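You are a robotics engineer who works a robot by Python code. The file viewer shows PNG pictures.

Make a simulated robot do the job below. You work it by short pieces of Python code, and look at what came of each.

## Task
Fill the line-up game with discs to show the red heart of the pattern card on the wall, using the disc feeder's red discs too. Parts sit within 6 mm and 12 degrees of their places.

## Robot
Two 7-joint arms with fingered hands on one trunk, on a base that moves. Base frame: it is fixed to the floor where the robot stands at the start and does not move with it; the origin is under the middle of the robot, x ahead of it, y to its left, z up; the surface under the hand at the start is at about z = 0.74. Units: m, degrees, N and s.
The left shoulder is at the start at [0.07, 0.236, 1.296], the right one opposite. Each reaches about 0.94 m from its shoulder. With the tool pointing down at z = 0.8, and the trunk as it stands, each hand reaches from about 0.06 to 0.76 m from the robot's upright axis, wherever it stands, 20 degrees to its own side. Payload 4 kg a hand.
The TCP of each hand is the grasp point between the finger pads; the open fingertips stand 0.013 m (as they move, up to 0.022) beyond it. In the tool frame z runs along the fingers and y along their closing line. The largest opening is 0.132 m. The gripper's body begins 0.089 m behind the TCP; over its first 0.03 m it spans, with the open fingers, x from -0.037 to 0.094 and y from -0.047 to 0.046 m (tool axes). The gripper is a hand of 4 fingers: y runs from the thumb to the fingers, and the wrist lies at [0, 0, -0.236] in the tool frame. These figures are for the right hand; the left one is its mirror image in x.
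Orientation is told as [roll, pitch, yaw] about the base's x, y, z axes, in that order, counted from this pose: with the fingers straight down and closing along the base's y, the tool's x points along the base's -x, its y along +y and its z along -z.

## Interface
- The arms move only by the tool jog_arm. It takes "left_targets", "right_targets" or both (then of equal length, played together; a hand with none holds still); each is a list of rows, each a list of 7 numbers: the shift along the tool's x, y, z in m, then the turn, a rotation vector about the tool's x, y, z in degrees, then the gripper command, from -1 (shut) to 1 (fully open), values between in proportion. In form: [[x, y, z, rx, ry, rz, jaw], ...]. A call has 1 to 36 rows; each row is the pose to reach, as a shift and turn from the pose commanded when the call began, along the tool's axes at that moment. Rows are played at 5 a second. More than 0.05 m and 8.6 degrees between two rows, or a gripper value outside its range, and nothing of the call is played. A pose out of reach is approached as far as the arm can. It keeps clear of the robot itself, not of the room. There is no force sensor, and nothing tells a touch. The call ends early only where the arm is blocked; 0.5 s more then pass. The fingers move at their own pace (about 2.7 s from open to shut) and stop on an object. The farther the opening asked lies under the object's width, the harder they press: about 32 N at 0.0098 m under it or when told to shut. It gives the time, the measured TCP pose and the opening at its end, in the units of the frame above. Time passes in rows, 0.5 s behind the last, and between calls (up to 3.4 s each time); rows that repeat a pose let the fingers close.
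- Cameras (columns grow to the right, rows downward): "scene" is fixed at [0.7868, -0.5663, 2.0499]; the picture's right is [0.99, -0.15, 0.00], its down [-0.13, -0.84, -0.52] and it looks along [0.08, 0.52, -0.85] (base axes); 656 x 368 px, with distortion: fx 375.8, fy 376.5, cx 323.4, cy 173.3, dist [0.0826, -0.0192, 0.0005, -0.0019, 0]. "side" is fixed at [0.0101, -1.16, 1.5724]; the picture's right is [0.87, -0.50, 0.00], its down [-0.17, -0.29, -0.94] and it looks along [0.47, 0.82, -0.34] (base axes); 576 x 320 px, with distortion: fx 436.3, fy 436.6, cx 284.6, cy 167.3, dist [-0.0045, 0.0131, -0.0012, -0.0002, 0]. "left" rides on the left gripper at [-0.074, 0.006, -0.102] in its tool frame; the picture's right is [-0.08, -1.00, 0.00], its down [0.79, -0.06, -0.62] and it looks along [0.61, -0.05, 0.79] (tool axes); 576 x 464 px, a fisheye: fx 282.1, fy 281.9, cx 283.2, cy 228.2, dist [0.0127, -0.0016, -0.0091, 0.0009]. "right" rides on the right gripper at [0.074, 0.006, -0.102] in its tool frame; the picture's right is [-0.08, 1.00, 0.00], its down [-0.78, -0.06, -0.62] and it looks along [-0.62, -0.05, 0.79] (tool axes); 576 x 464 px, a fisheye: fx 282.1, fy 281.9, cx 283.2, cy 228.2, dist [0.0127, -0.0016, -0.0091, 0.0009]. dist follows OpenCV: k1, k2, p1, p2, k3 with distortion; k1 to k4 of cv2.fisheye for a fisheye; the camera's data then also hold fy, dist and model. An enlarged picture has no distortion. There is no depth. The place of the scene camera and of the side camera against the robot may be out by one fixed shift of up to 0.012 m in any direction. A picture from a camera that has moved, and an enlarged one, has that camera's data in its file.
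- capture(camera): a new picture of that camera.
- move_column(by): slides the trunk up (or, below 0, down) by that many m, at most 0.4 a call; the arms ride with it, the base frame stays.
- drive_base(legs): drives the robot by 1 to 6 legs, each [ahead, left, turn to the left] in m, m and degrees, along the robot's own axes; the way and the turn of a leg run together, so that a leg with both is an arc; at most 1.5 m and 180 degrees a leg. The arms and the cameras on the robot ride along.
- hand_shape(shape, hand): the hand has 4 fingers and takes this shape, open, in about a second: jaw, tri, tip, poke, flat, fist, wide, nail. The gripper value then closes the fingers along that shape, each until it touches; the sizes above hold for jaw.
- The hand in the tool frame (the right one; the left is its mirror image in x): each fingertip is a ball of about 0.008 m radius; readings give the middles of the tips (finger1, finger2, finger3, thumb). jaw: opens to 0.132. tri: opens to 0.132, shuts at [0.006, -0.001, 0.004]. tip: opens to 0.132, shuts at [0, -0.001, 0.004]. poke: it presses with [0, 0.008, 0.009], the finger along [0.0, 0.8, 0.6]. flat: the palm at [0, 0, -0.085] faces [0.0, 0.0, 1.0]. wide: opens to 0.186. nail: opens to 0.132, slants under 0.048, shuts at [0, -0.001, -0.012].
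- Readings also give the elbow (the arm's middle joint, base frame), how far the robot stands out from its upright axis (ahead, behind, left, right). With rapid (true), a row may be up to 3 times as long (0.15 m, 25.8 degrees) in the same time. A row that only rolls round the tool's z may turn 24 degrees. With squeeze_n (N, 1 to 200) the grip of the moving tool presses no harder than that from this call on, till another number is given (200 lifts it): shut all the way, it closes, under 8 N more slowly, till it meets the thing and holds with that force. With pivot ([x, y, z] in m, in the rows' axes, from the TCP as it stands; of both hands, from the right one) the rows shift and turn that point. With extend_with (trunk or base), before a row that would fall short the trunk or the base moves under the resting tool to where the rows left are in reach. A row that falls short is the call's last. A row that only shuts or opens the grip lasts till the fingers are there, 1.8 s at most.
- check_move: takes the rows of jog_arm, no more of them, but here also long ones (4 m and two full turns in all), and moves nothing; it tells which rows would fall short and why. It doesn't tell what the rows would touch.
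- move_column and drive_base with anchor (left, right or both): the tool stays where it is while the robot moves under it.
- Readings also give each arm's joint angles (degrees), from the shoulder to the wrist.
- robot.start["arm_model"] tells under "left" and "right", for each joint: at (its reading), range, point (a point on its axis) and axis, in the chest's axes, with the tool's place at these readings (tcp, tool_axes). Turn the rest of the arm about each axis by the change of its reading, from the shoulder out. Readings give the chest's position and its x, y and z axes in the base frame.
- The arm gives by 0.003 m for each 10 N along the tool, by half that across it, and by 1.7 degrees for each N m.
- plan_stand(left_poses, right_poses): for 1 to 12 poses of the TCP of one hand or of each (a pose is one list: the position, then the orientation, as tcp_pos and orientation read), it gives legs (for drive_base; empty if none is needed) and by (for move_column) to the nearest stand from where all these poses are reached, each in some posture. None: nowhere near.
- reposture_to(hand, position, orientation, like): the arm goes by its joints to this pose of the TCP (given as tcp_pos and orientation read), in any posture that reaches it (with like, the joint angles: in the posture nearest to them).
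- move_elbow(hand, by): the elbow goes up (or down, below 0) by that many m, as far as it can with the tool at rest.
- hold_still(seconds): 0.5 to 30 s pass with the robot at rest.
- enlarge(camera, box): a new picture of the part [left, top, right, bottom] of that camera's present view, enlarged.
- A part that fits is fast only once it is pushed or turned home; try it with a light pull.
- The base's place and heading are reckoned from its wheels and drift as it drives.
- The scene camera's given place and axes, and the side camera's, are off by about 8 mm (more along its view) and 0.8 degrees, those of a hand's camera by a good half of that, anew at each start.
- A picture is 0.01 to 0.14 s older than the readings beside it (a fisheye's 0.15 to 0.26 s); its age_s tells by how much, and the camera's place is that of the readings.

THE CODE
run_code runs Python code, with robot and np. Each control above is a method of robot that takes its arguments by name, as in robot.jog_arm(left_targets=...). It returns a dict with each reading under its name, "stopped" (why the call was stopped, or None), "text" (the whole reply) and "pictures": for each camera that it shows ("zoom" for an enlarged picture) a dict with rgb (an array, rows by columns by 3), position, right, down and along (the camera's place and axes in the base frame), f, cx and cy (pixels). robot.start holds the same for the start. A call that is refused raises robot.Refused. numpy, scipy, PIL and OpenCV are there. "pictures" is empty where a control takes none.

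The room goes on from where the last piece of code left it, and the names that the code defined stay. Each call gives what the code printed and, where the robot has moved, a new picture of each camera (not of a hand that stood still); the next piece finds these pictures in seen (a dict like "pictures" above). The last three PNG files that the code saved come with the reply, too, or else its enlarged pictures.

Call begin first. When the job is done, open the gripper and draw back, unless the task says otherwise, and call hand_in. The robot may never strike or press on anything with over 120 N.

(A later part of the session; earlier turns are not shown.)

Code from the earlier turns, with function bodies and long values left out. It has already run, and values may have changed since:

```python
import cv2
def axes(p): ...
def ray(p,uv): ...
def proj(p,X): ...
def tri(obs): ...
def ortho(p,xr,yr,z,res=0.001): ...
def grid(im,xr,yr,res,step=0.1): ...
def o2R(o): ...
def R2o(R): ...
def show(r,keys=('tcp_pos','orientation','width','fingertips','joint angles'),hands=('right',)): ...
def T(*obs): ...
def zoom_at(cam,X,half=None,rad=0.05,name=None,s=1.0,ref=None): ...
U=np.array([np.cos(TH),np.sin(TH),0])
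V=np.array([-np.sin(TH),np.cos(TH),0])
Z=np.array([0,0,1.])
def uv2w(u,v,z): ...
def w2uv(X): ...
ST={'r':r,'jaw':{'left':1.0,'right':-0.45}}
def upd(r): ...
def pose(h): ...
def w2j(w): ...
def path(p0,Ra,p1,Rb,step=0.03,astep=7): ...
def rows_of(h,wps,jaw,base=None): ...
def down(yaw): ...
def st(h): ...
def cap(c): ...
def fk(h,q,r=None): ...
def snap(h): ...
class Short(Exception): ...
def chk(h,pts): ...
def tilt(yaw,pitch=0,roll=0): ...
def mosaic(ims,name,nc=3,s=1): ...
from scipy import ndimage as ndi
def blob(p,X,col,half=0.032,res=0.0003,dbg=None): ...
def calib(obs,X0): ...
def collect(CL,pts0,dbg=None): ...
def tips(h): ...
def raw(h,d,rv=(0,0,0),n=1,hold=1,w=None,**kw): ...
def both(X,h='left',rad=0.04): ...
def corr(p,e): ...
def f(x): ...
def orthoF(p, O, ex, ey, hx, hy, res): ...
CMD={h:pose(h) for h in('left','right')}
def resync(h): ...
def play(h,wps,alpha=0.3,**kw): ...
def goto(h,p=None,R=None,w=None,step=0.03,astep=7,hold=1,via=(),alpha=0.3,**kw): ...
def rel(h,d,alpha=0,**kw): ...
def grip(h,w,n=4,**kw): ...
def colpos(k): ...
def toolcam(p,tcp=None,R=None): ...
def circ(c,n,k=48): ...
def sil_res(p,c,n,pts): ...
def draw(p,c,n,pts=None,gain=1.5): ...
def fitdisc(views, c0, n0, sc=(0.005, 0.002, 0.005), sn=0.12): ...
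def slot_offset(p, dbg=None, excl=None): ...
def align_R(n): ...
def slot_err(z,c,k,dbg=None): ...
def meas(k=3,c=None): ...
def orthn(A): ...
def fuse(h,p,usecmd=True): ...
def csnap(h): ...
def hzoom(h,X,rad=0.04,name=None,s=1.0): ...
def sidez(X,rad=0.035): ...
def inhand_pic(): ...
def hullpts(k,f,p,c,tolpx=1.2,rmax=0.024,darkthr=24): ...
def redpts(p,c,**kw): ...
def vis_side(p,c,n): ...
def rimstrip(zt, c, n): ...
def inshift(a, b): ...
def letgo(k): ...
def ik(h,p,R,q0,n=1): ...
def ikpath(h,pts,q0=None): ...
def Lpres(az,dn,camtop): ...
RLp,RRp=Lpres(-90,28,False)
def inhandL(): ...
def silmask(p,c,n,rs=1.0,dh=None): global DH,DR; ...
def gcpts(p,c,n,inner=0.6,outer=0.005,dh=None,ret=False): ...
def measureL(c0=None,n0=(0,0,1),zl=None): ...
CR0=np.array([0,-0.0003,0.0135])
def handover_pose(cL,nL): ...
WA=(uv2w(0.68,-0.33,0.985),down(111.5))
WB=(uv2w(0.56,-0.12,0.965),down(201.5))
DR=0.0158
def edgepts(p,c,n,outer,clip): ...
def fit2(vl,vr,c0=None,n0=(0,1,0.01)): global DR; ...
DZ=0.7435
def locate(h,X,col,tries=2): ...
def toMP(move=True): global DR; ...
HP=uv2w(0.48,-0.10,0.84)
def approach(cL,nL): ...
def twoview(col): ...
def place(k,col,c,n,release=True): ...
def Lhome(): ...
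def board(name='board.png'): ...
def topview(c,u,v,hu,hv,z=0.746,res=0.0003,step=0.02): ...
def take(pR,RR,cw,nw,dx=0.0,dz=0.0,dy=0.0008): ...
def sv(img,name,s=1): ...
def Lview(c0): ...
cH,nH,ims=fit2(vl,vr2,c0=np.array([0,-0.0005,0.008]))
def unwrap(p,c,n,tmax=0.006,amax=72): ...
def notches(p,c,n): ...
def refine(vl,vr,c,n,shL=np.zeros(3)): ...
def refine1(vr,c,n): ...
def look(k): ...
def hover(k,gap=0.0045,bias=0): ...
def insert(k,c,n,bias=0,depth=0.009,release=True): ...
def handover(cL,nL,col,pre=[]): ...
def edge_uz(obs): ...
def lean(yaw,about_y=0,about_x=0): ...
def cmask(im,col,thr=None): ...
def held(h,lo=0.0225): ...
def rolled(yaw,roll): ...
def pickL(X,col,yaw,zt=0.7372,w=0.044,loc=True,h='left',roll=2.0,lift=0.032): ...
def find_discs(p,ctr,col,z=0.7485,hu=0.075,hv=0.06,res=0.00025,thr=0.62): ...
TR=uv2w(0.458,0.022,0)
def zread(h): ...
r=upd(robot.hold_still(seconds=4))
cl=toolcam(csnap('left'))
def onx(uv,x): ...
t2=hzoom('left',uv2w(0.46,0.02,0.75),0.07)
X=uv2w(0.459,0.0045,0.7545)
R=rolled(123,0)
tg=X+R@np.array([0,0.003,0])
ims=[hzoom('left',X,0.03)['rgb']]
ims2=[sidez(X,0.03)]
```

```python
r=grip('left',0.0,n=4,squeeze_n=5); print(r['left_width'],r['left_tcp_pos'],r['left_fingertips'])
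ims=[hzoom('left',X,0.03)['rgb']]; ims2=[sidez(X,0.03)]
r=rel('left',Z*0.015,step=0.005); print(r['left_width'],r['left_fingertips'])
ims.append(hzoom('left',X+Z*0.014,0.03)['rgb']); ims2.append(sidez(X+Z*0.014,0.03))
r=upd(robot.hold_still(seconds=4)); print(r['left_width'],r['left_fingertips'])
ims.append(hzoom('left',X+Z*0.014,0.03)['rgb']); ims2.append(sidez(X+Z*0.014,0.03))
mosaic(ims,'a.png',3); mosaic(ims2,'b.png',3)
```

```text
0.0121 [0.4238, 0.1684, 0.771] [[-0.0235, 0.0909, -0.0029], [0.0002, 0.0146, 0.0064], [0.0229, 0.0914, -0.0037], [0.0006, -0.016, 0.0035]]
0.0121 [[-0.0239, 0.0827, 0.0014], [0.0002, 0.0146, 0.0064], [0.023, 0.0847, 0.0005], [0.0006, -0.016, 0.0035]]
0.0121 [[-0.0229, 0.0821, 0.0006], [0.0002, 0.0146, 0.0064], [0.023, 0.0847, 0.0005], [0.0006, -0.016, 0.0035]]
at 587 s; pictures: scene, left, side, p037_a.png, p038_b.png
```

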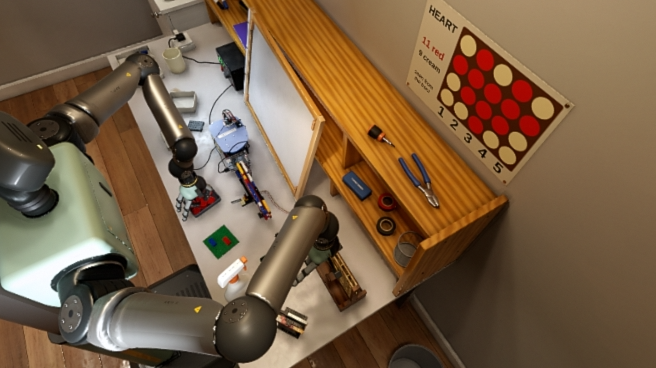

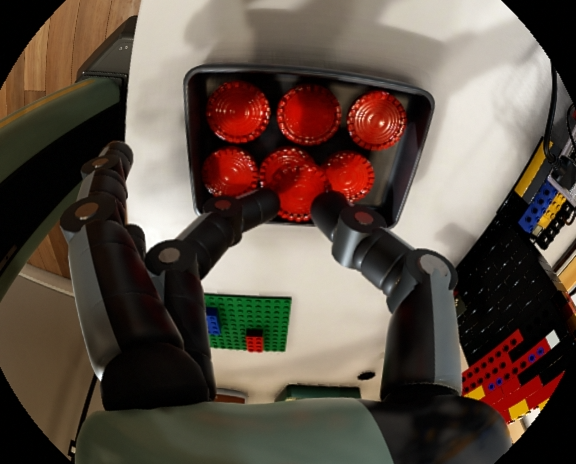

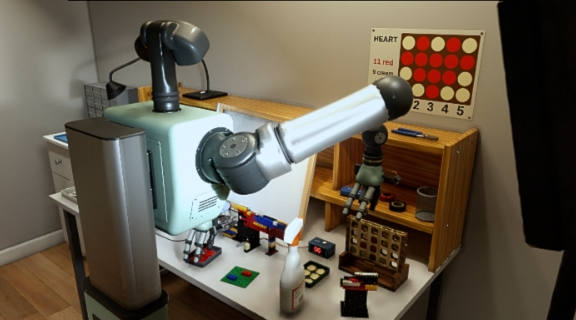

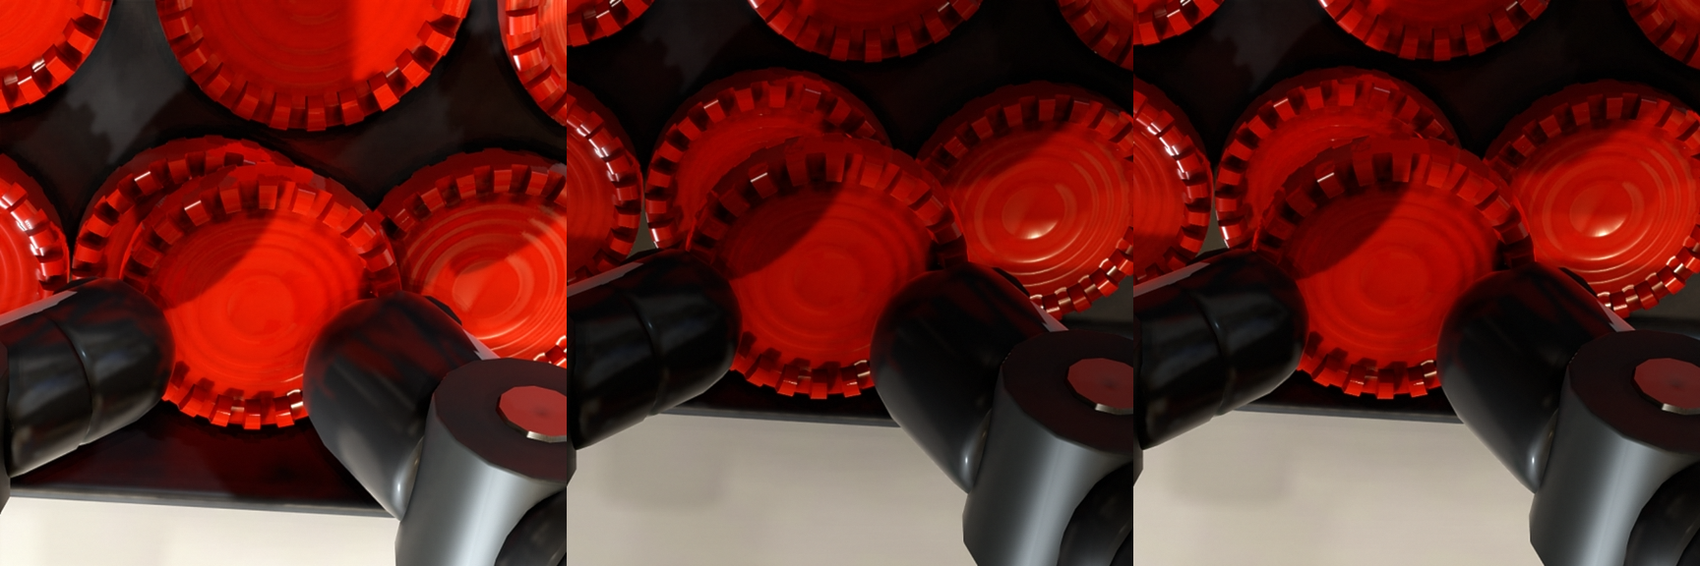

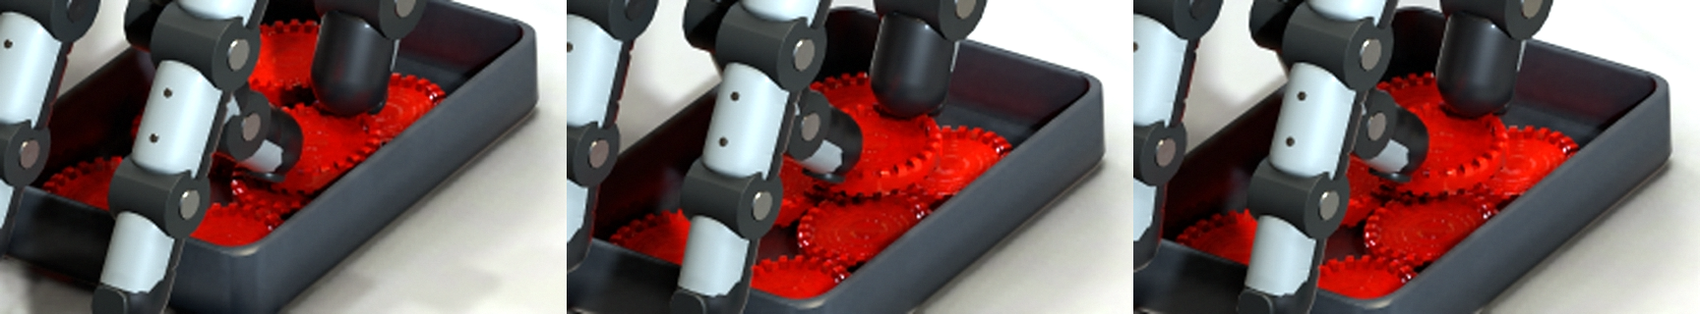

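```python
SG=uv2w(0.465,0.13,DZ)
goto('left',np.r_[CMD['left'][0][:2],0.792],step=0.006); held('left',0.008)
goto('left',np.r_[SG[:2],0.792],step=0.015); held('left',0.008)
goto('left',np.r_[SG[:2],0.768],rolled(111.5,0),step=0.01); held('left',0.008)
for i in range(3):
    goto('left',CMD['left'][0],via=[(CMD['left'][0]+V*0.03,CMD['left'][1]),(CMD['left'][0]-V*0.015+Z*0.01,CMD['left'][1])],step=0.03); held('left',0.008)
ims=[hzoom('left',SG+Z*0.008,0.03)['rgb']]
goto('left',np.r_[SG[:2],0.7612],step=0.004,alpha=0)
grip('left',0.022,n=2); rel('left',Z*0.04,step=0.012)
X=locate('left',SG,'r'); mosaic(ims,'a.png',1)
```

```text
w 0.0121  w 0.0121  w 0.0121  w 0.0121  w 0.0121  w 0.0121  disc at [0.4663 0.13   0.7435] d 0.0318 0.0327 sol 1.00
at 599 s; pictures: scene, left, side, p039_a.png
```

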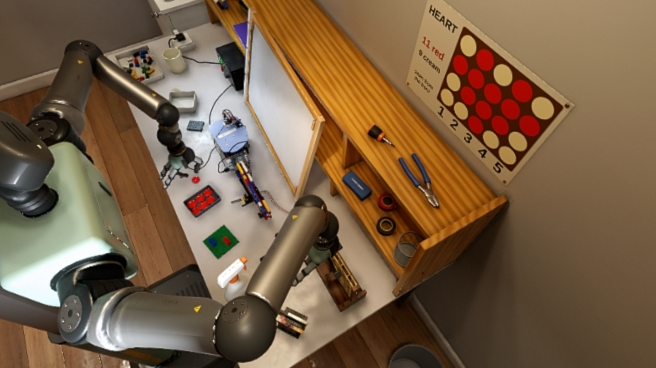

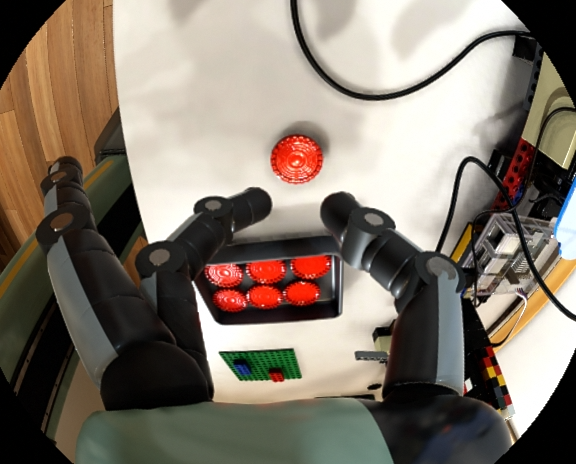

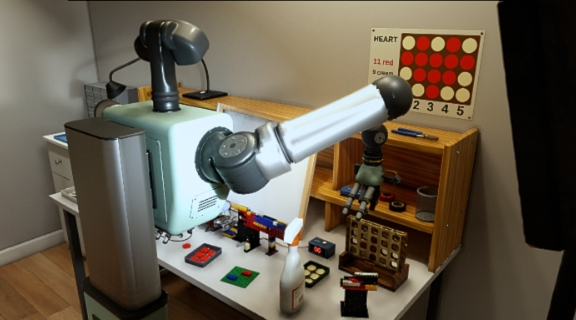

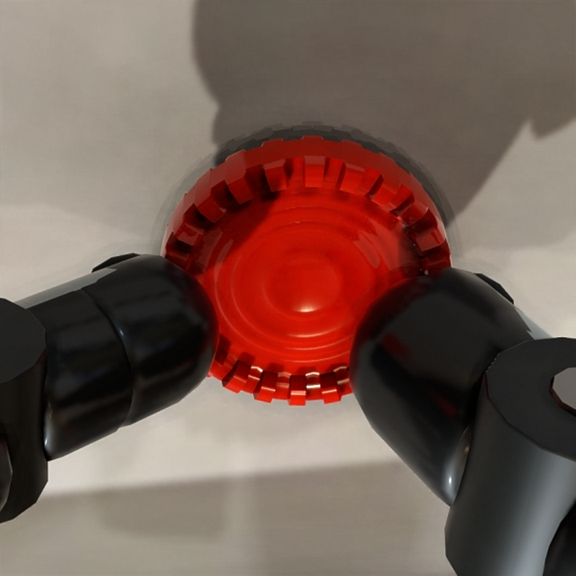

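```python
upd(robot.hand_shape(shape='nail',hand='left'))
def pickN(X,col,yaw,zt=0.7410,w=0.040,h='left',sq=5,loc=True):
    X=np.array(X,float); R=rolled(yaw,0); off=R@np.array([0,0.0005,0])
    goto(h,np.r_[X[:2],0.785],R,w=w,hold=3)
    if loc: X=locate(h,X,col)
    goto(h,np.r_[X[:2],0.756]+off,R,step=0.012,hold=2)
    if loc: X=(X+2*locate(h,X,col))/3
    goto(h,np.r_[X[:2],zt]+off,R,step=0.005,hold=1,alpha=0); z0=zread(h)
    r=grip(h,0.012,n=3,squeeze_n=sq); w1=r[h+'_width']; z1_=zread(h)
    im=hzoom(h,X,0.03)['rgb']
    r=rel(h,Z*0.014,step=0.007,hold=3); print('  pick z %.4f %.4f'%(z0,z1_),'width',w1,r[h+'_width'],r[h+'_fingertips']); held(h,0.018)
    return im
def shake(h,n=3):
    for i in range(n):
        p,R=CMD[h]; goto(h,p,via=[(p+V*0.03,R),(p-V*0.015+Z*0.01,R),(p+U*0.02,R)],step=0.03); held(h,0.018)
im0=pickN(X,'r',111.5)
c1,n1,i1=toMP(False)
shake('left',4); c2,n2,i2=toMP(False)
mosaic([im0,i1,i2],'a.png',3)
```

```text
disc at [0.4671 0.1305 0.7435] d 0.0315 0.0324 sol 1.00
  disc at [0.4669 0.131  0.7435] d 0.0318 0.0330 sol 1.00
  pick z 0.7412 0.7420 width 0.0244 0.0242 [[-0.023, 0.0908, -0.0031], [0.0003, 0.0192, -0.0112], [0.0231, 0.0817, 0.0015], [0.0, -0.0243, -0.0124]]
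  w 0.0242L disc [-0.0011 -0.0014 -0.0025] [-0.0255 -0.0161  0.9995] cost 5.0 med res 0.05 393
  w 0.0242  w 0.0242  w 0.0237  w 0.0245L disc [-0.0008 -0.0014 -0.002 ] [-0.0256  0.009   0.9996] cost 6.8 med res 0.06 369
at 613 s; pictures: scene, left, side, p040_a.png
```

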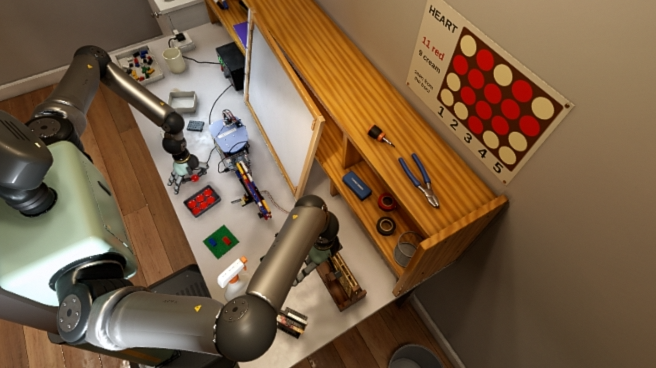

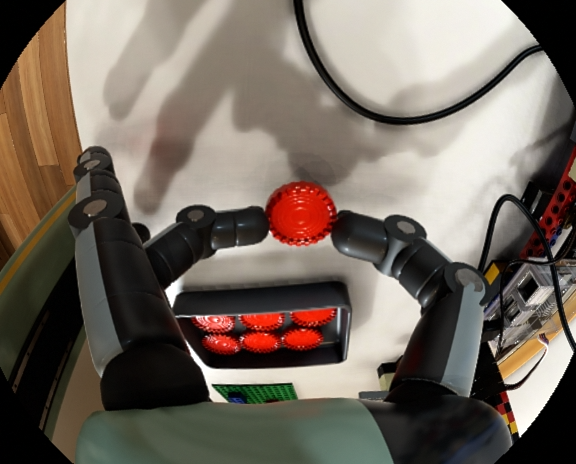

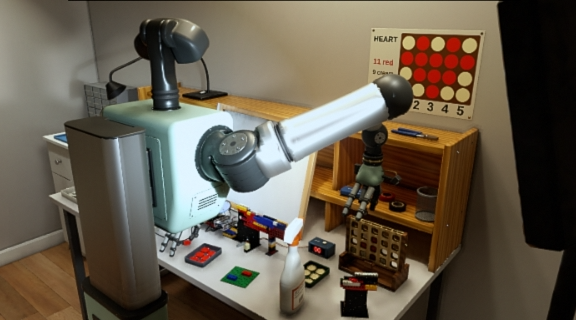

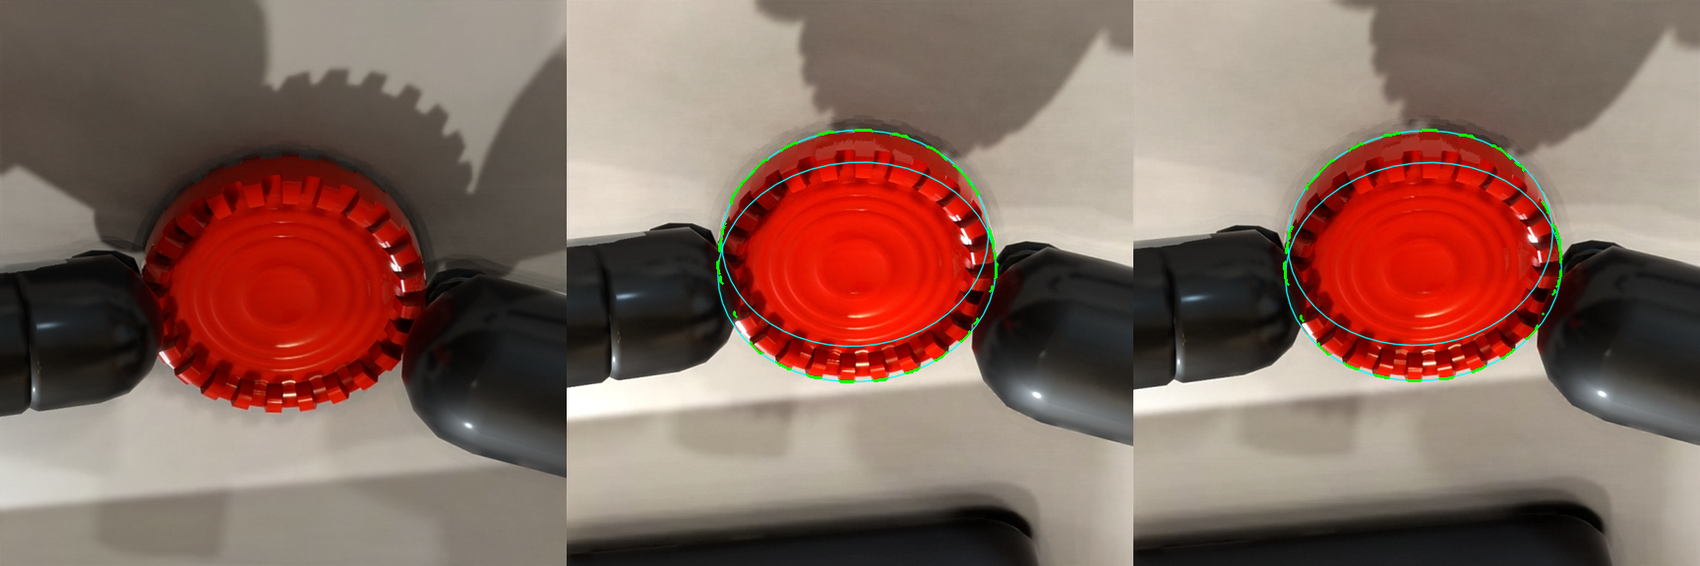

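```python
for i in range(3):
    shake('left',4); c2,n2,i2=toMP(False)
sv(i2,'a.png',0.7)
```

```text
w 0.0245  w 0.0245  w 0.0243  w 0.0243L disc [-0.0013 -0.0014 -0.0029] [-0.039  -0.0041  0.9992] cost 13.4 med res 0.07 368
  w 0.0243  w 0.0243  w 0.0243  w 0.0243L disc [-0.0014 -0.0014 -0.0029] [-0.0399 -0.0055  0.9992] cost 13.5 med res 0.07 382
  w 0.0243  w 0.0243  w 0.0243  w 0.0243L disc [-0.0029 -0.0012 -0.0053] [-0.1037 -0.0236  0.9943] cost 24.5 med res 0.12 273
at 633 s; pictures: scene, side, p041_a.png
```

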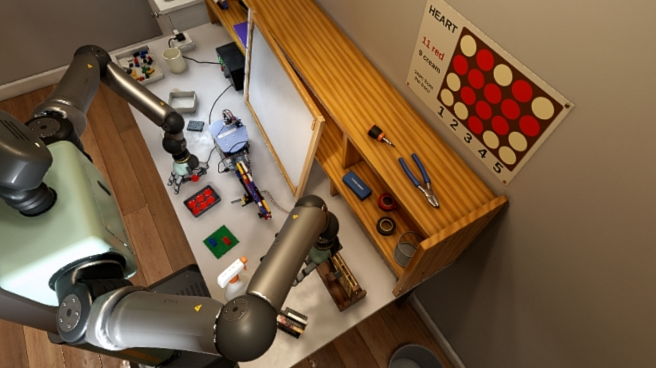

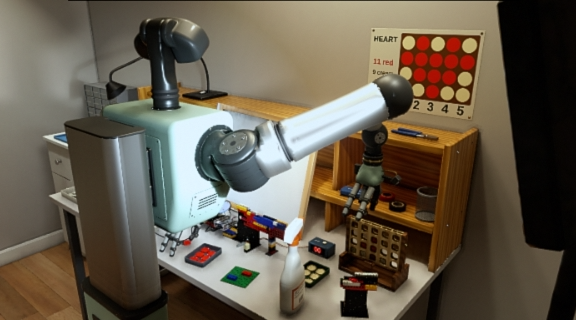

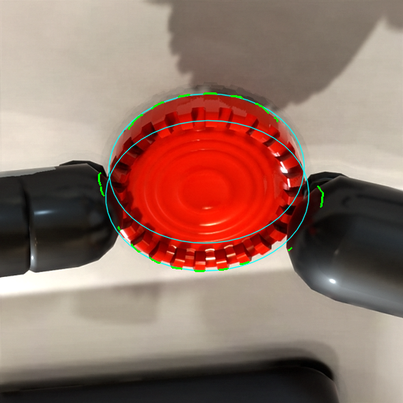

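```python
CL0=np.array([-0.001,-0.0014,-0.0022]); NL0=np.array([-0.025,0,1.0]); NL0/=np.linalg.norm(NL0)
def measureL2():
    global DR
    DR=0.01525; zlt=toolcam(inhandL()); c,n=CL0.copy(),NL0.copy()
    for it in range(2):
        _,k=gcpts(zlt,c,n,inner=0.6,outer=0.003,ret=True)
        f=cv2.GaussianBlur(np.asarray(zlt['rgb']).astype(np.float32),(0,0),0.8); core=np.median(f[silmask(zlt,c,n,0.6)].max(1)); k&=f.max(2)>0.4*core
        pts=hullpts(k,f,zlt,c,rmax=0.03)
        fl=fitdisc([(zlt,pts,1e-5)],CL0,NL0,sc=(0.002,0.0015,0.0005),sn=0.1); c,n=fl[0][1:3]
    rs=np.median(np.abs(sil_res(zlt,c,n,pts))); print('  L disc',c,n,'res %.2f'%(rs*1000),len(pts)); im=draw(zlt,c,n,pts,1.1); DR=0.0155
    if rs>0.0003 or np.linalg.norm(c-CL0)>0.004 or n[2]<0.96: sv(im,'err.png'); raise Exception('odd pose in left hand')
    return c,n,im
def handover(cL,nL,col,pre=[]):
    goto('left',np.r_[CMD['left'][0][:2],0.83],step=0.02); held('left',0.02)
    goto('left',HP,RLp,via=[(uv2w(0.48,0.07,0.845),down(111.5))],step=0.025,astep=5,hold=2); held('left',0.02)
    zl=csnap('left'); pL,RL=zl['tcp'],zl['R']; cw=pL+RL@cL; nw=RL@nL; zz=-RL[:,0]; zz=zz-nw*(zz@nw); zz/=np.linalg.norm(zz)
    RR=np.c_[np.cross(nw,zz),nw,zz]; pR=cw-RR@CR0
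    via=[WA,WB] if w2uv(CMD['right'][0])[1]<-0.3 else [WB]
    goto('right',pR-RR[:,2]*0.04,RR,w=0.022,via=via+[(pR-RR[:,2]*0.07,RR)],step=0.035,astep=8); held('left',0.02)
    goto('right',pR-RR[:,2]*0.014,RR,step=0.008,hold=1)
    im0=take(pR,RR,cw,nw,dx=0.001,dz=0.0007,dy=0.0003)
    vl,vr,vr2=twoview(col)
    c,n,ims=fit2(vl,vr2); r=refine1(vr2,c,n)
    if r is not None: c,n=r[:2]; print('  notch fit',r)
    mosaic(list(pre)+[im0]+ims,'a.png',len(pre)+3,0.6)
    if n[1]<0.985 or abs(c[1])>0.003 or abs(c[2]-0.013)>0.0045: raise Exception('odd pose in right hand')
    return c,n
cL,nL,im=measureL2()
cH,nH=handover(cL,nL,'r',[im])
ok=place(4,'r',cH,nH)
```

```text
L disc [-0.0009 -0.0015 -0.002 ] [-0.0156  0.0111  0.9998] res 0.05 351
  w 0.0243  w 0.0243  w 0.0243  R width 0.0001 L 0.0237
Traceback (most recent call last):
  File "code90", line 29, in <module>
    cH,nH=handover(cL,nL,'r',[im])
          ~~~~~~~~^^^^^^^^^^^^^^^^
  File "code90", line 21, in handover
    im0=take(pR,RR,cw,nw,dx=0.001,dz=0.0007,dy=0.0003)
  File "code60", line 5, in take
    if not 0.0014<r['right_width']<0.007: sv(im,'err.png'); raise Exception('bad take')
                                                            ^^^^^^^^^^^^^^^^^^^^^^^^^^^
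Exception: bad take
at 648 s; pictures: scene, right, left, side, p042_err.png
```

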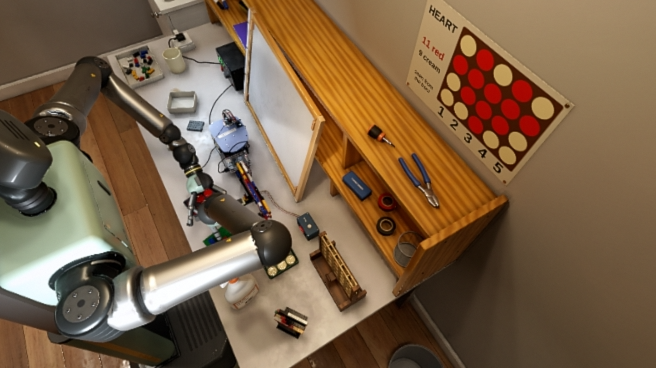

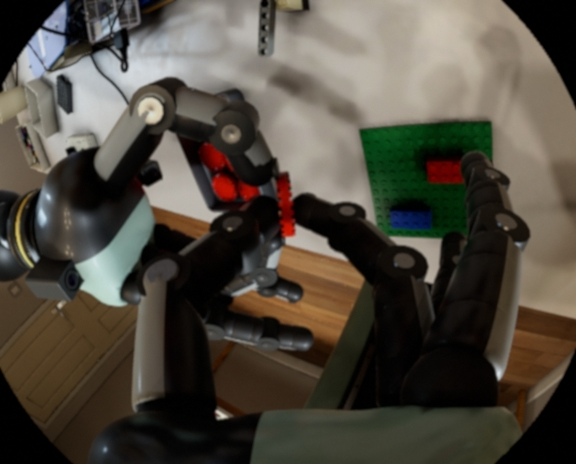

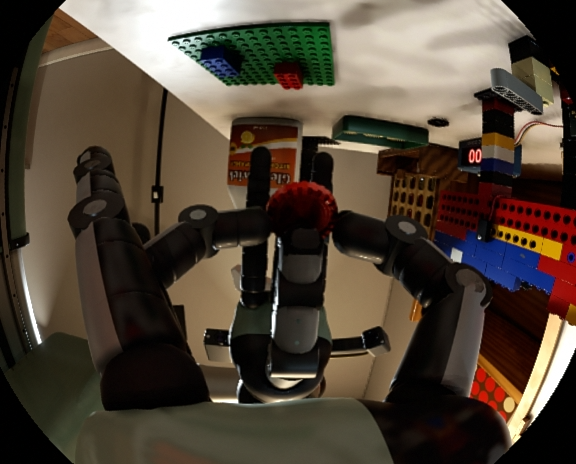

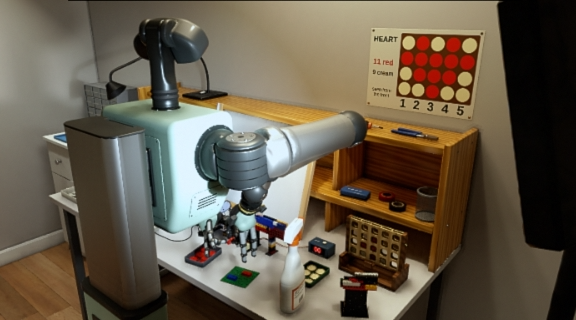

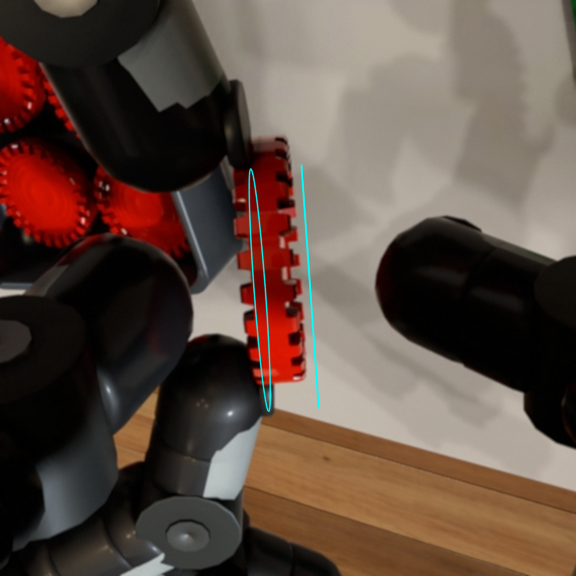

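```python
def pinched():
    zt=inhand_pic(); r=refine1(zt,np.array([0.002,-0.001,0.013]),np.array([0,1,0.02]))
    print('  pinched?',r)
    if r is None or abs(r[0][1])>0.003 or r[1][1]<0.97: sv(zt['rgb'],'err.png'); raise Exception('bad take')
def take(pR,RR,cw,nw,dx=0.0,dz=0.0,dy=0.0):
    goto('right',pR+RR@np.array([dx,dy,dz]),RR,step=0.004,hold=1,alpha=0)
    im=draw(hzoom('right',cw,0.035),cw,nw,gain=1.1)
    r=grip('right',0.0,squeeze_n=6); print('  R width',r['right_width'],'L',r['left_width'])
    if r['right_width']>0.007: sv(im,'err.png'); raise Exception('bad take')
    pinched()
    grip('left',0.046,n=3); rel('left',-CMD['left'][1][:,2]*0.05,step=0.012)
    return im
def finish(col,pre=[]):
    vl,vr,vr2=twoview(col)
    c,n,ims=fit2(vl,vr2); r=refine1(vr2,c,n)
    if r is not None: c,n=r[:2]; print('  notch fit',r)
    mosaic(list(pre)+ims,'a.png',len(pre)+2,0.6)
    if n[1]<0.985 or abs(c[1])>0.003 or abs(c[2]-0.013)>0.0045: raise Exception('odd pose in right hand')
    return c,n
def handover(cL,nL,col,pre=[]):
    goto('left',np.r_[CMD['left'][0][:2],0.83],step=0.02); held('left',0.02)
    goto('left',HP,RLp,via=[(uv2w(0.48,0.07,0.845),down(111.5))],step=0.025,astep=5,hold=2); held('left',0.02)
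    zl=csnap('left'); pL,RL=zl['tcp'],zl['R']; cw=pL+RL@cL; nw=RL@nL; zz=-RL[:,0]; zz=zz-nw*(zz@nw); zz/=np.linalg.norm(zz)
    RR=np.c_[np.cross(nw,zz),nw,zz]; pR=cw-RR@CR0
    via=[WA,WB] if w2uv(CMD['right'][0])[1]<-0.3 else [WB]
    goto('right',pR-RR[:,2]*0.04,RR,w=0.022,via=via+[(pR-RR[:,2]*0.07,RR)],step=0.035,astep=8); held('left',0.02)
    goto('right',pR-RR[:,2]*0.014,RR,step=0.008,hold=1)
    im0=take(pR,RR,cw,nw,dx=0.0015,dz=0.0003,dy=-0.0004)
    return finish(col,list(pre)+[im0])
pinched()
grip('left',0.046,n=3); rel('left',-CMD['left'][1][:,2]*0.05,step=0.012)
cH,nH=finish('r')
ok=place(4,'r',cH,nH)
```

```text
pinched? (array([ 0.002 , -0.0011,  0.013 ]), array([0.0081, 0.9987, 0.0506]), 92)
R disc [ 0.0003 -0.0015  0.0154] [0.0111 0.9983 0.0574] cost 16.5 Lshift [ 0.1  0.9 -2.3] res [0.06, 0.12]
  notch fit (array([ 0.0003, -0.0017,  0.0154]), array([0.0021, 0.998 , 0.0634]), 110)
  hover [ 0.2 -0.7 11.5] 120  hover [ 0.1 -0.1  7.9] 128  hover [-0.2 -0.3  4.6] 130 tilt [-0.5  0. ]
  depth -0.0015 err [-0.1  0.   1.5] lag 0.0 shift [0.   0.   0.98] tilt [-0.5  0.1] 121
  depth 0.0035 err [-0.2 -0.  -3.5] lag -0.0 shift [0.  0.  0.9] tilt [-0.5  0. ] 120
  depth 0.0090 err [ 0.3 -0.6 -8.9] lag 0.1 shift [0.   0.   0.93] tilt [-0.5  0. ] 116
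True {1: 'c', 2: 'cr', 3: 'rrr', 4: 'cr', 5: ''}
at 668 s; pictures: scene, right, left, side, p043_a.png, p044_ins.png
```

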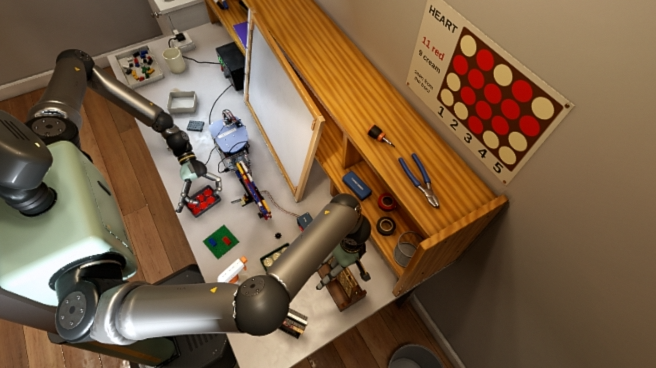

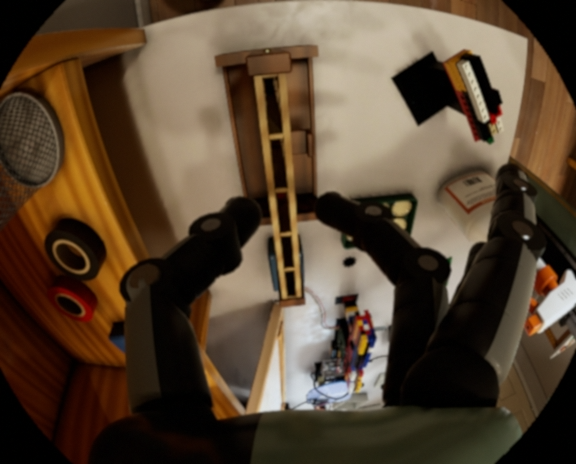

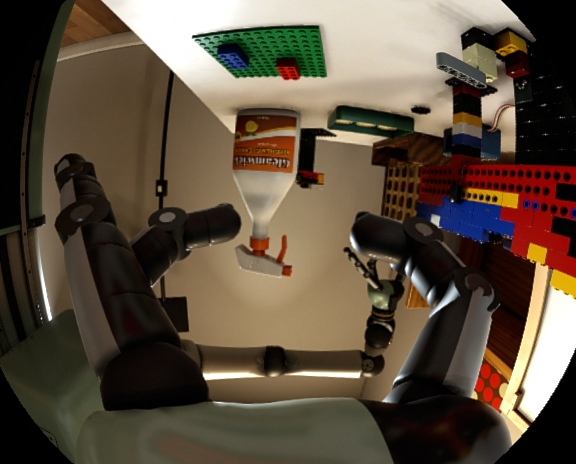

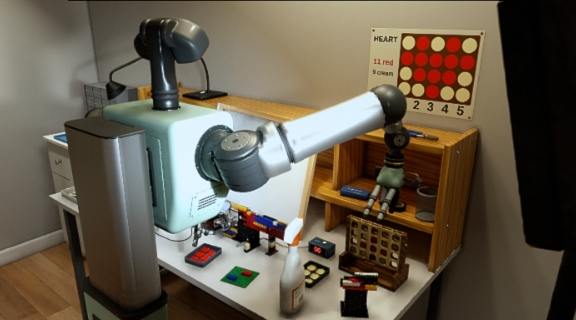

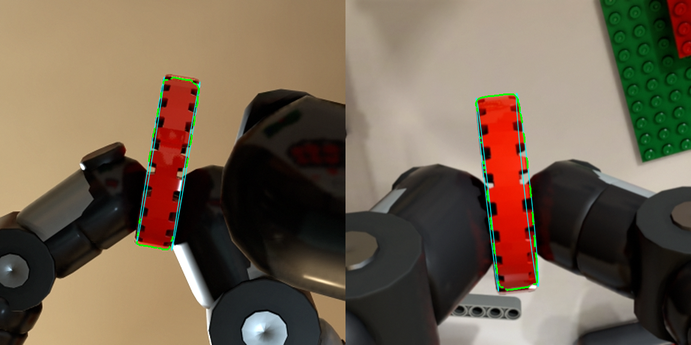

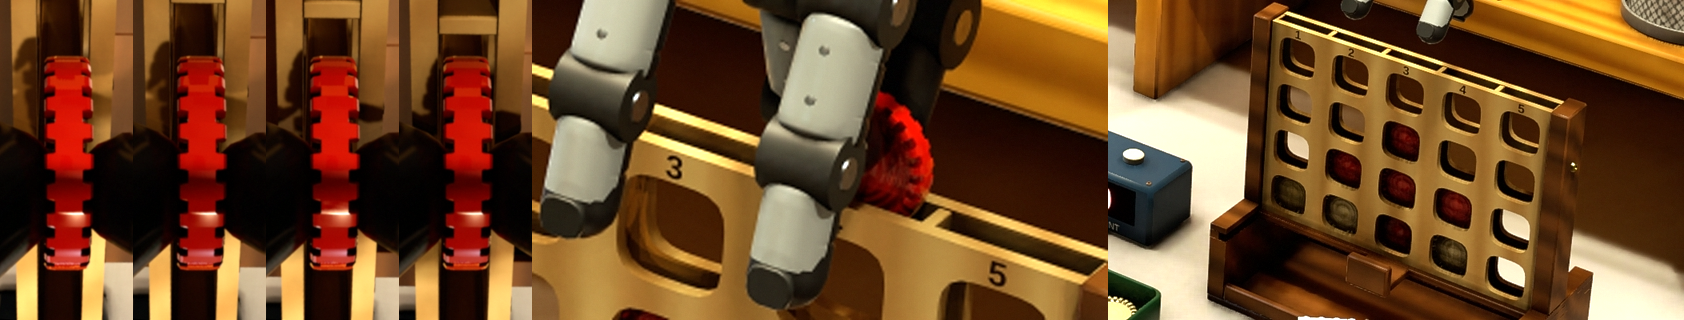

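```python
ZT=0.751; ZW=0.7625
def find_tray(p,ctr,col):
    res=0.00025;hu,hv=0.08,0.065; O=np.r_[np.array(ctr)[:2],ZW]; im=orthoF(p,O,-V,U,hv,hu,res); f=cv2.GaussianBlur(im.astype(np.float32),(0,0),1.0)
    valid=im.max(2)>0
    m=((f[...,0]<f[...,2]*1.0+1)|(f.max(2)<45)) if col=='r' else ((f[...,1]>f[...,0]*1.04)|(f.max(2)<20))
    m=ndi.binary_opening(ndi.binary_fill_holes(ndi.binary_closing(m&valid,iterations=2)),iterations=10)
    L,n=ndi.label(m); kk=L==L[L.shape[0]//2,L.shape[1]//2]
    cnt=cv2.findContours(kk.astype(np.uint8),cv2.RETR_EXTERNAL,cv2.CHAIN_APPROX_NONE)[0][0]; rc=cv2.minAreaRect(cnt); B=cv2.boxPoints(rc)
    Wp=np.array([O-V*((b[0]+0.5)*res-hv)+U*(hu-(b[1]+0.5)*res) for b in B]); e1,e2=Wp[1]-Wp[0],Wp[2]-Wp[1]
    if np.linalg.norm(e1)<np.linalg.norm(e2): e1,e2=e2,e1
    a=e1/np.linalg.norm(e1); a=a*np.sign(a@U); d=im.copy(); cv2.polylines(d,[B.astype(np.int32)],True,(0,255,255),1)
    return dict(c=Wp.mean(0),a=a,b=np.cross(Z,a),L=np.linalg.norm(e1),W=np.linalg.norm(e2)),d
def survey(ctr,col,h='left'):
    c=w2uv(np.array(ctr)); goto(h,uv2w(c[0],c[1]-0.062,0.845),down(111.5),hold=2)
    p=hzoom(h,np.r_[np.array(ctr)[:2],0.755],0.08)
    tr,d1=find_tray(p,ctr,col); ds,d2=find_discs(p,tr['c'],col,z=ZT,hu=0.08,hv=0.065,thr=0.5)
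    print('tray',w2uv(tr['c']),'ang %.1f'%np.degrees(np.arctan2(tr['a']@V,tr['a']@U)),'size %.4f %.4f'%(tr['L'],tr['W']))
    for i,(X,s) in enumerate(ds): print('  ',i,'a,b %.1f %.1f'%(1000*(X-tr['c'])@tr['a'],1000*(X-tr['c'])@tr['b']),'score %.2f'%s)
    return tr,[X for X,s in ds],np.hstack([d1,d2])
Lhome(); upd(robot.hand_shape(shape='tip',hand='left')); grip('left',0.0165,n=2)
tr,ds,im=survey(TR,'r'); sv(im,'a.png',1.3)
```

```text
tray [0.4563 0.0205 0.7625] ang 12.3 size 0.1144 0.0808
   0 a,b 0.1 17.3 score 0.89
   1 a,b -34.4 16.6 score 0.89
   2 a,b 34.7 17.9 score 0.86
   3 a,b -38.9 -18.3 score 0.85
   4 a,b 24.7 -16.3 score 0.80
   5 a,b -7.4 -16.9 score 0.78
   6 a,b 52.5 -64.8 score 0.63
at 676 s; pictures: scene, left, side, p045_a.png
```

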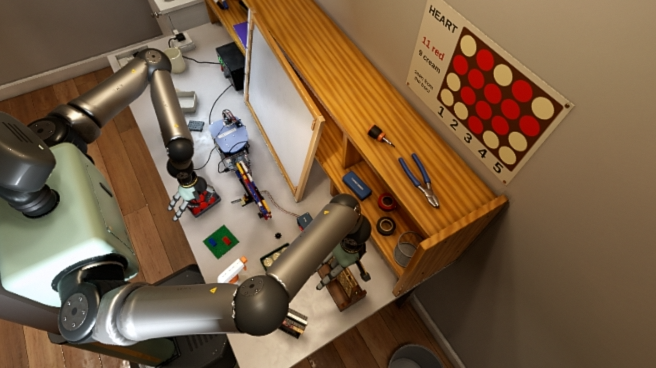

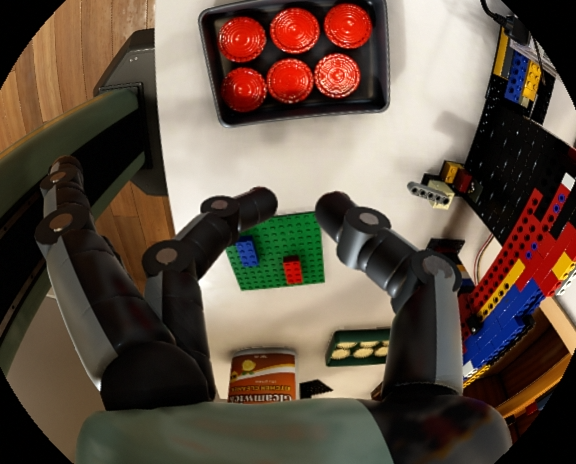

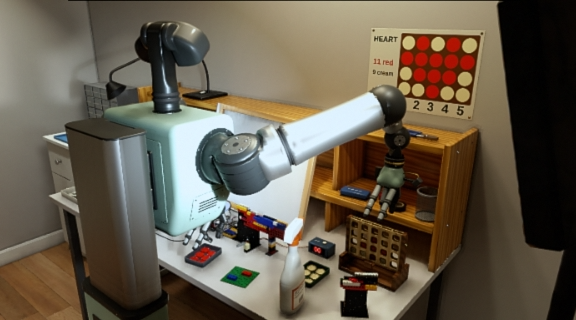

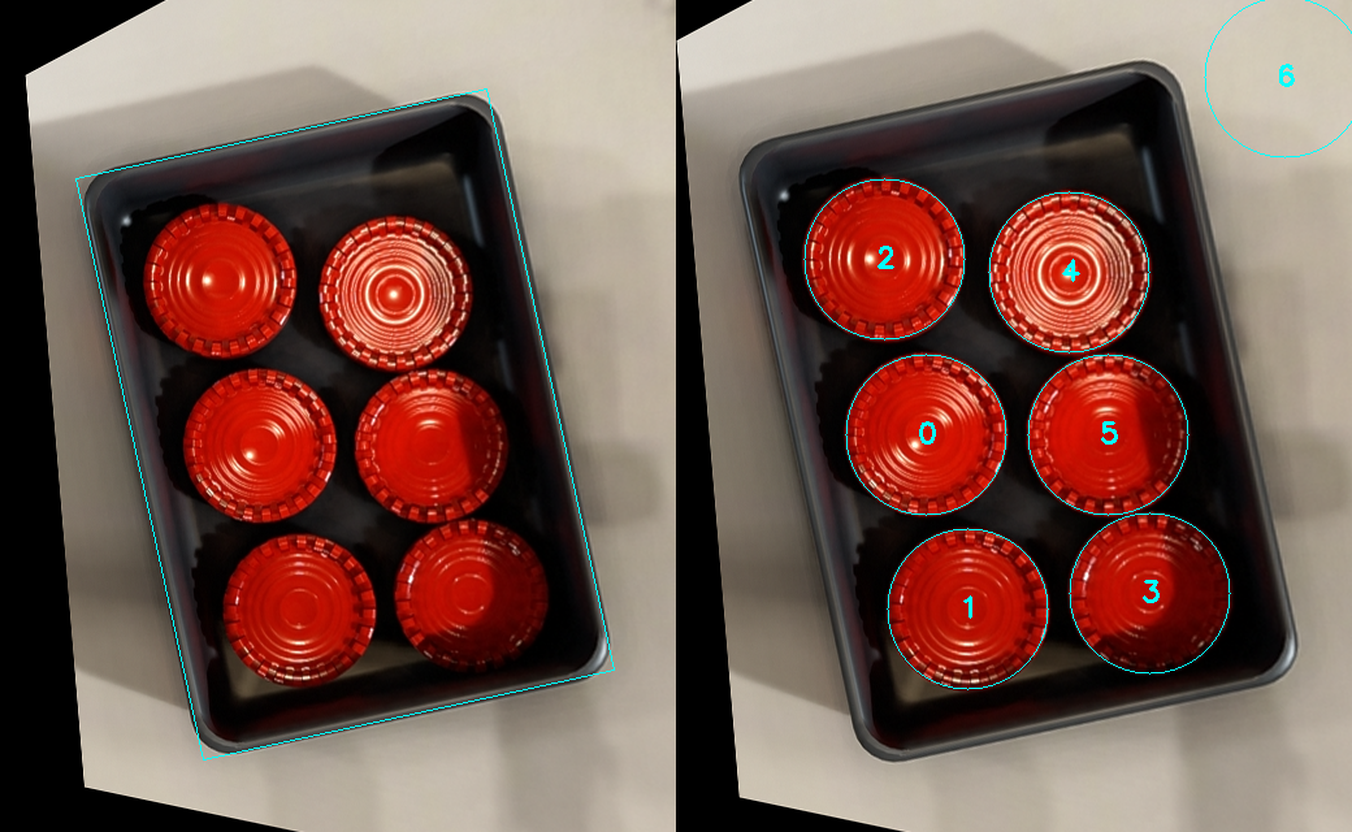

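```python
import inspect
st('left');st('right')
print(ST['r']['left_fingertips'])
tr,ds,img=survey(tr['c'],'r'); sv(img,'a.png')
sv(np.hstack([sidez(uv2w(0.606,-0.336,0.75),0.12),]),'b.png')
```

```text
left t 676.5 pos [0.4403, 0.13, 0.8446] uv [ 0.4573 -0.0404  0.8446] ori [-0.2, 0.0, 111.7] w 0.0167 q [89.8, 35.4, -114.3, 138.0, -73.4, -18.2, 9.8] elb [0.5141 0.2218 1.2449]
right t 676.5 pos [0.896, -0.2178, 0.9845] uv [ 0.7538 -0.531   0.9845] ori [3.5, 0.1, 111.6] w 0.0217 q [115.8, 36.1, -130.9, 77.9, -72.7, 27.3, -52.2] elb [ 0.4996 -0.6157  1.3674]
[[-0.0231, 0.1015, -0.0127], [0.0003, 0.0158, 0.0045], [0.0233, 0.1011, -0.0101], [-0.0003, -0.0178, 0.0034]]
tray [0.4566 0.0212 0.7625] ang 12.4 size 0.1140 0.0801
   0 a,b 0.0 17.0 score 0.92
   1 a,b -34.2 16.4 score 0.91
   2 a,b 34.7 17.6 score 0.89
   3 a,b -38.5 -18.3 score 0.86
   4 a,b 24.6 -16.6 score 0.84
   5 a,b -7.4 -16.9 score 0.81
at 678 s; pictures: scene, side, p046_a.png, p047_b.png
```

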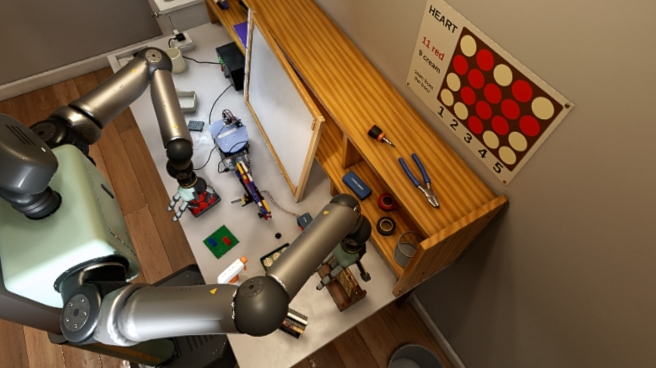

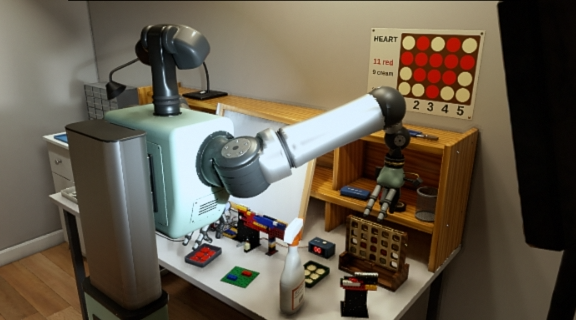

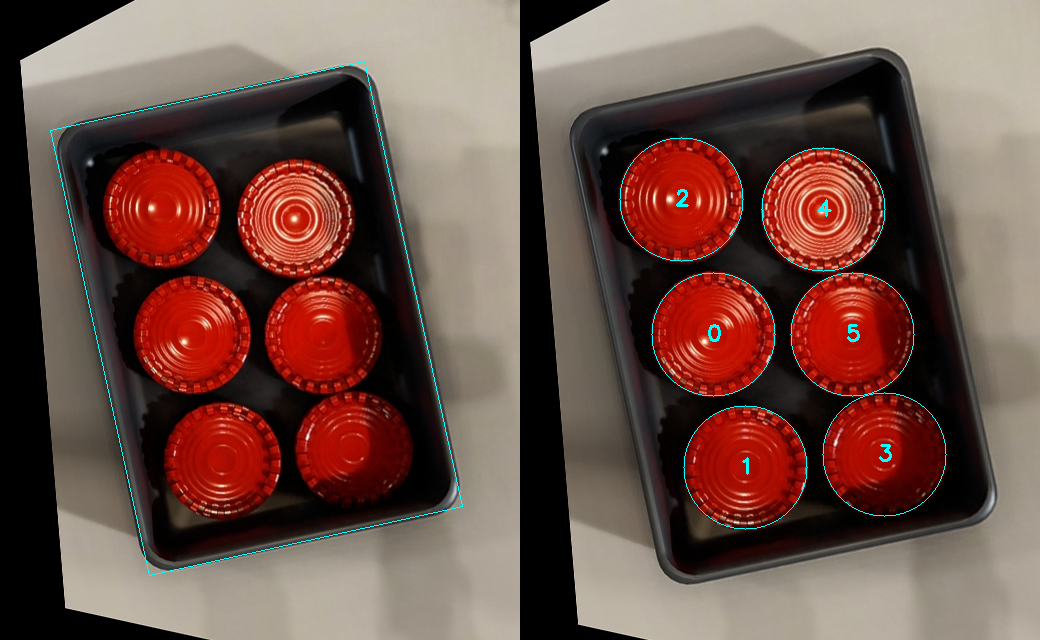

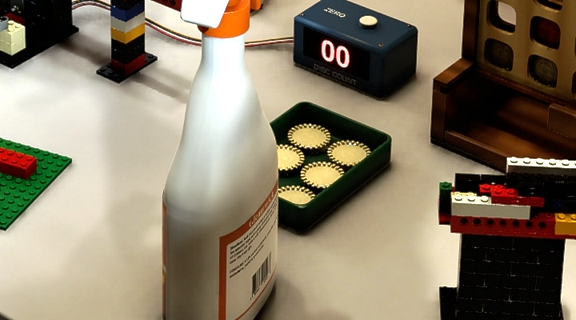

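```python
def intray(tr,ds): return [X for X in ds if abs((X-tr['c'])@tr['a'])<0.048 and abs((X-tr['c'])@tr['b'])<0.030]
def clear(tr,ds,i,yaw):
    X=ds[i]; f=np.array([np.cos(np.radians(yaw+90)),np.sin(np.radians(yaw+90)),0]); s=np.cross(Z,f)
    nb=[Y for j,Y in enumerate(ds) if j!=i]
    def nail(sg,r): 
        pts=[X+sg*f*r+s*t for t in (-0.004,0,0.004)]
        return min([np.linalg.norm((p-Y)[:2])-0.0155 for p in pts for Y in nb]+[0.02])
    def wall(p,r):
        d=p-tr['c']; return min(tr['L']/2-0.0025-abs(d@tr['a']),tr['W']/2-0.0025-abs(d@tr['b']))-r
    return np.array([nail(1,0.020),nail(-1,0.0185),wall(X+f*0.021,0.012),wall(X-f*0.0137,0.0103)])
def bestyaw(tr,ds,yr=(-40,290),top=3):
    res=[]
    for i in range(len(ds)):
        c=[(clear(tr,ds,i,y).min(),y) for y in range(yr[0],yr[1],3)]
        # local maxima
        v=np.array([a for a,b in c]); idx=[j for j in range(len(c)) if v[j]>=v[max(0,j-5):j+6].max()]
        idx=sorted(idx,key=lambda j:-v[j])[:top]
        for j in idx: print(i,'yaw',c[j][1],np.round(clear(tr,ds,i,c[j][1])*1000,1)); res.append((v[j],i,c[j][1]))
    return sorted(res,reverse=True)
ds=intray(tr,ds); print(bestyaw(tr,ds)[:5])
```

```text
0 yaw 269 [ 2.7  3.  20.6  2.4]
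0 yaw 161 [ 2.3  3.5 21.2  2. ]
0 yaw -31 [-0.   0.6 -0.3 16.1]
1 yaw 257 [ 6.1 20.  22.7  0.7]
1 yaw 188 [-0.6 11.1 -0.8 -1.4]
1 yaw -25 [ 0.7  8.1 -1.6 -1.7]
2 yaw 170 [ 1.5 20.  22.4 -0.2]
2 yaw 242 [ 6.1 11.5 -2.1 -2.4]
2 yaw 95 [ 1.2 17.1 -2.1 -2.5]
3 yaw -1 [ 0.9 20.  16.1 -2.2]
3 yaw 56 [ 1.2 11.  -3.8 -3.7]
3 yaw 269 [ 0.1 11.5 -4.7 -5.5]
4 yaw -16 [2.9 2.  1.8 1.9]
4 yaw 83 [ 2.2 20.  22.8  1.7]
4 yaw 278 [20.  -1.  -1.  16.7]
5 yaw 83 [ 2.   2.6 19.2  1.4]
5 yaw -13 [ 2.4  1.5 23.   1. ]
5 yaw 275 [-1.3 -0.9 -1.5 17. ]
[(np.float64(0.0024156872306857306), 0, 269), (np.float64(0.0020001706099362637), 0, 161), (np.float64(0.0018002775492703925), 4, -16), (np.float64(0.0017355816309560373), 4, 83), (np.float64(0.0013797098844717456), 5, 83)]
at 678 s; pictures: none, as the robot has not moved
```

```python
def refineX(h,X,col,tol=0.004):
    p=hzoom(h,np.r_[X[:2],ZT],0.045); o,d=find_discs(p,X,col,z=ZT,hu=0.045,hv=0.045,thr=0.45)
    o=sorted(o,key=lambda t:np.linalg.norm(t[0][:2]-X[:2]))
    if not o or np.linalg.norm(o[0][0][:2]-X[:2])>tol: print('  no refine'); return X,d
    print('  refine',np.round((o[0][0]-X)[:2]*1000,1),'score %.2f'%o[0][1]); return o[0][0],d
def tn_hover(h,X,yaw,col,z=0.80):
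    R=down(yaw); off=R@np.array([0,0.003,0])
    goto(h,np.r_[X[:2],z]+off,R,w=0.016,hold=2,via=[(np.r_[X[:2],max(0.83,CMD[h][0][2])]+off,R)])
    return refineX(h,X,col)
X=ds[0]; X1,d1=tn_hover('left',X,161,'r'); st('left')
R=down(161); off=R@np.array([0,0.003,0])
goto('left',np.r_[X1[:2],0.778]+off,R,step=0.01,hold=2); X2,d2=refineX('left',X1,'r')
z=hzoom('left',np.r_[X1[:2],ZT],0.04)
sv(np.hstack([d1,d2]),'a.png',1.5); sv(z['rgb'],'b.png')
```

```text
refine [-0.6 -0.1] score 0.85
left t 680.9 pos [0.408, 0.1983, 0.8009] uv [0.4523 0.035  0.8009] ori [0.0, -0.2, 160.8] w 0.0167 q [87.7, 51.7, -120.2, 137.3, -68.2, -24.1, 40.2] elb [0.4505 0.2958 1.2211]
  refine [-0.8  0.4] score 0.77
at 682 s; pictures: scene, left, side, p048_a.png, p049_b.png
```

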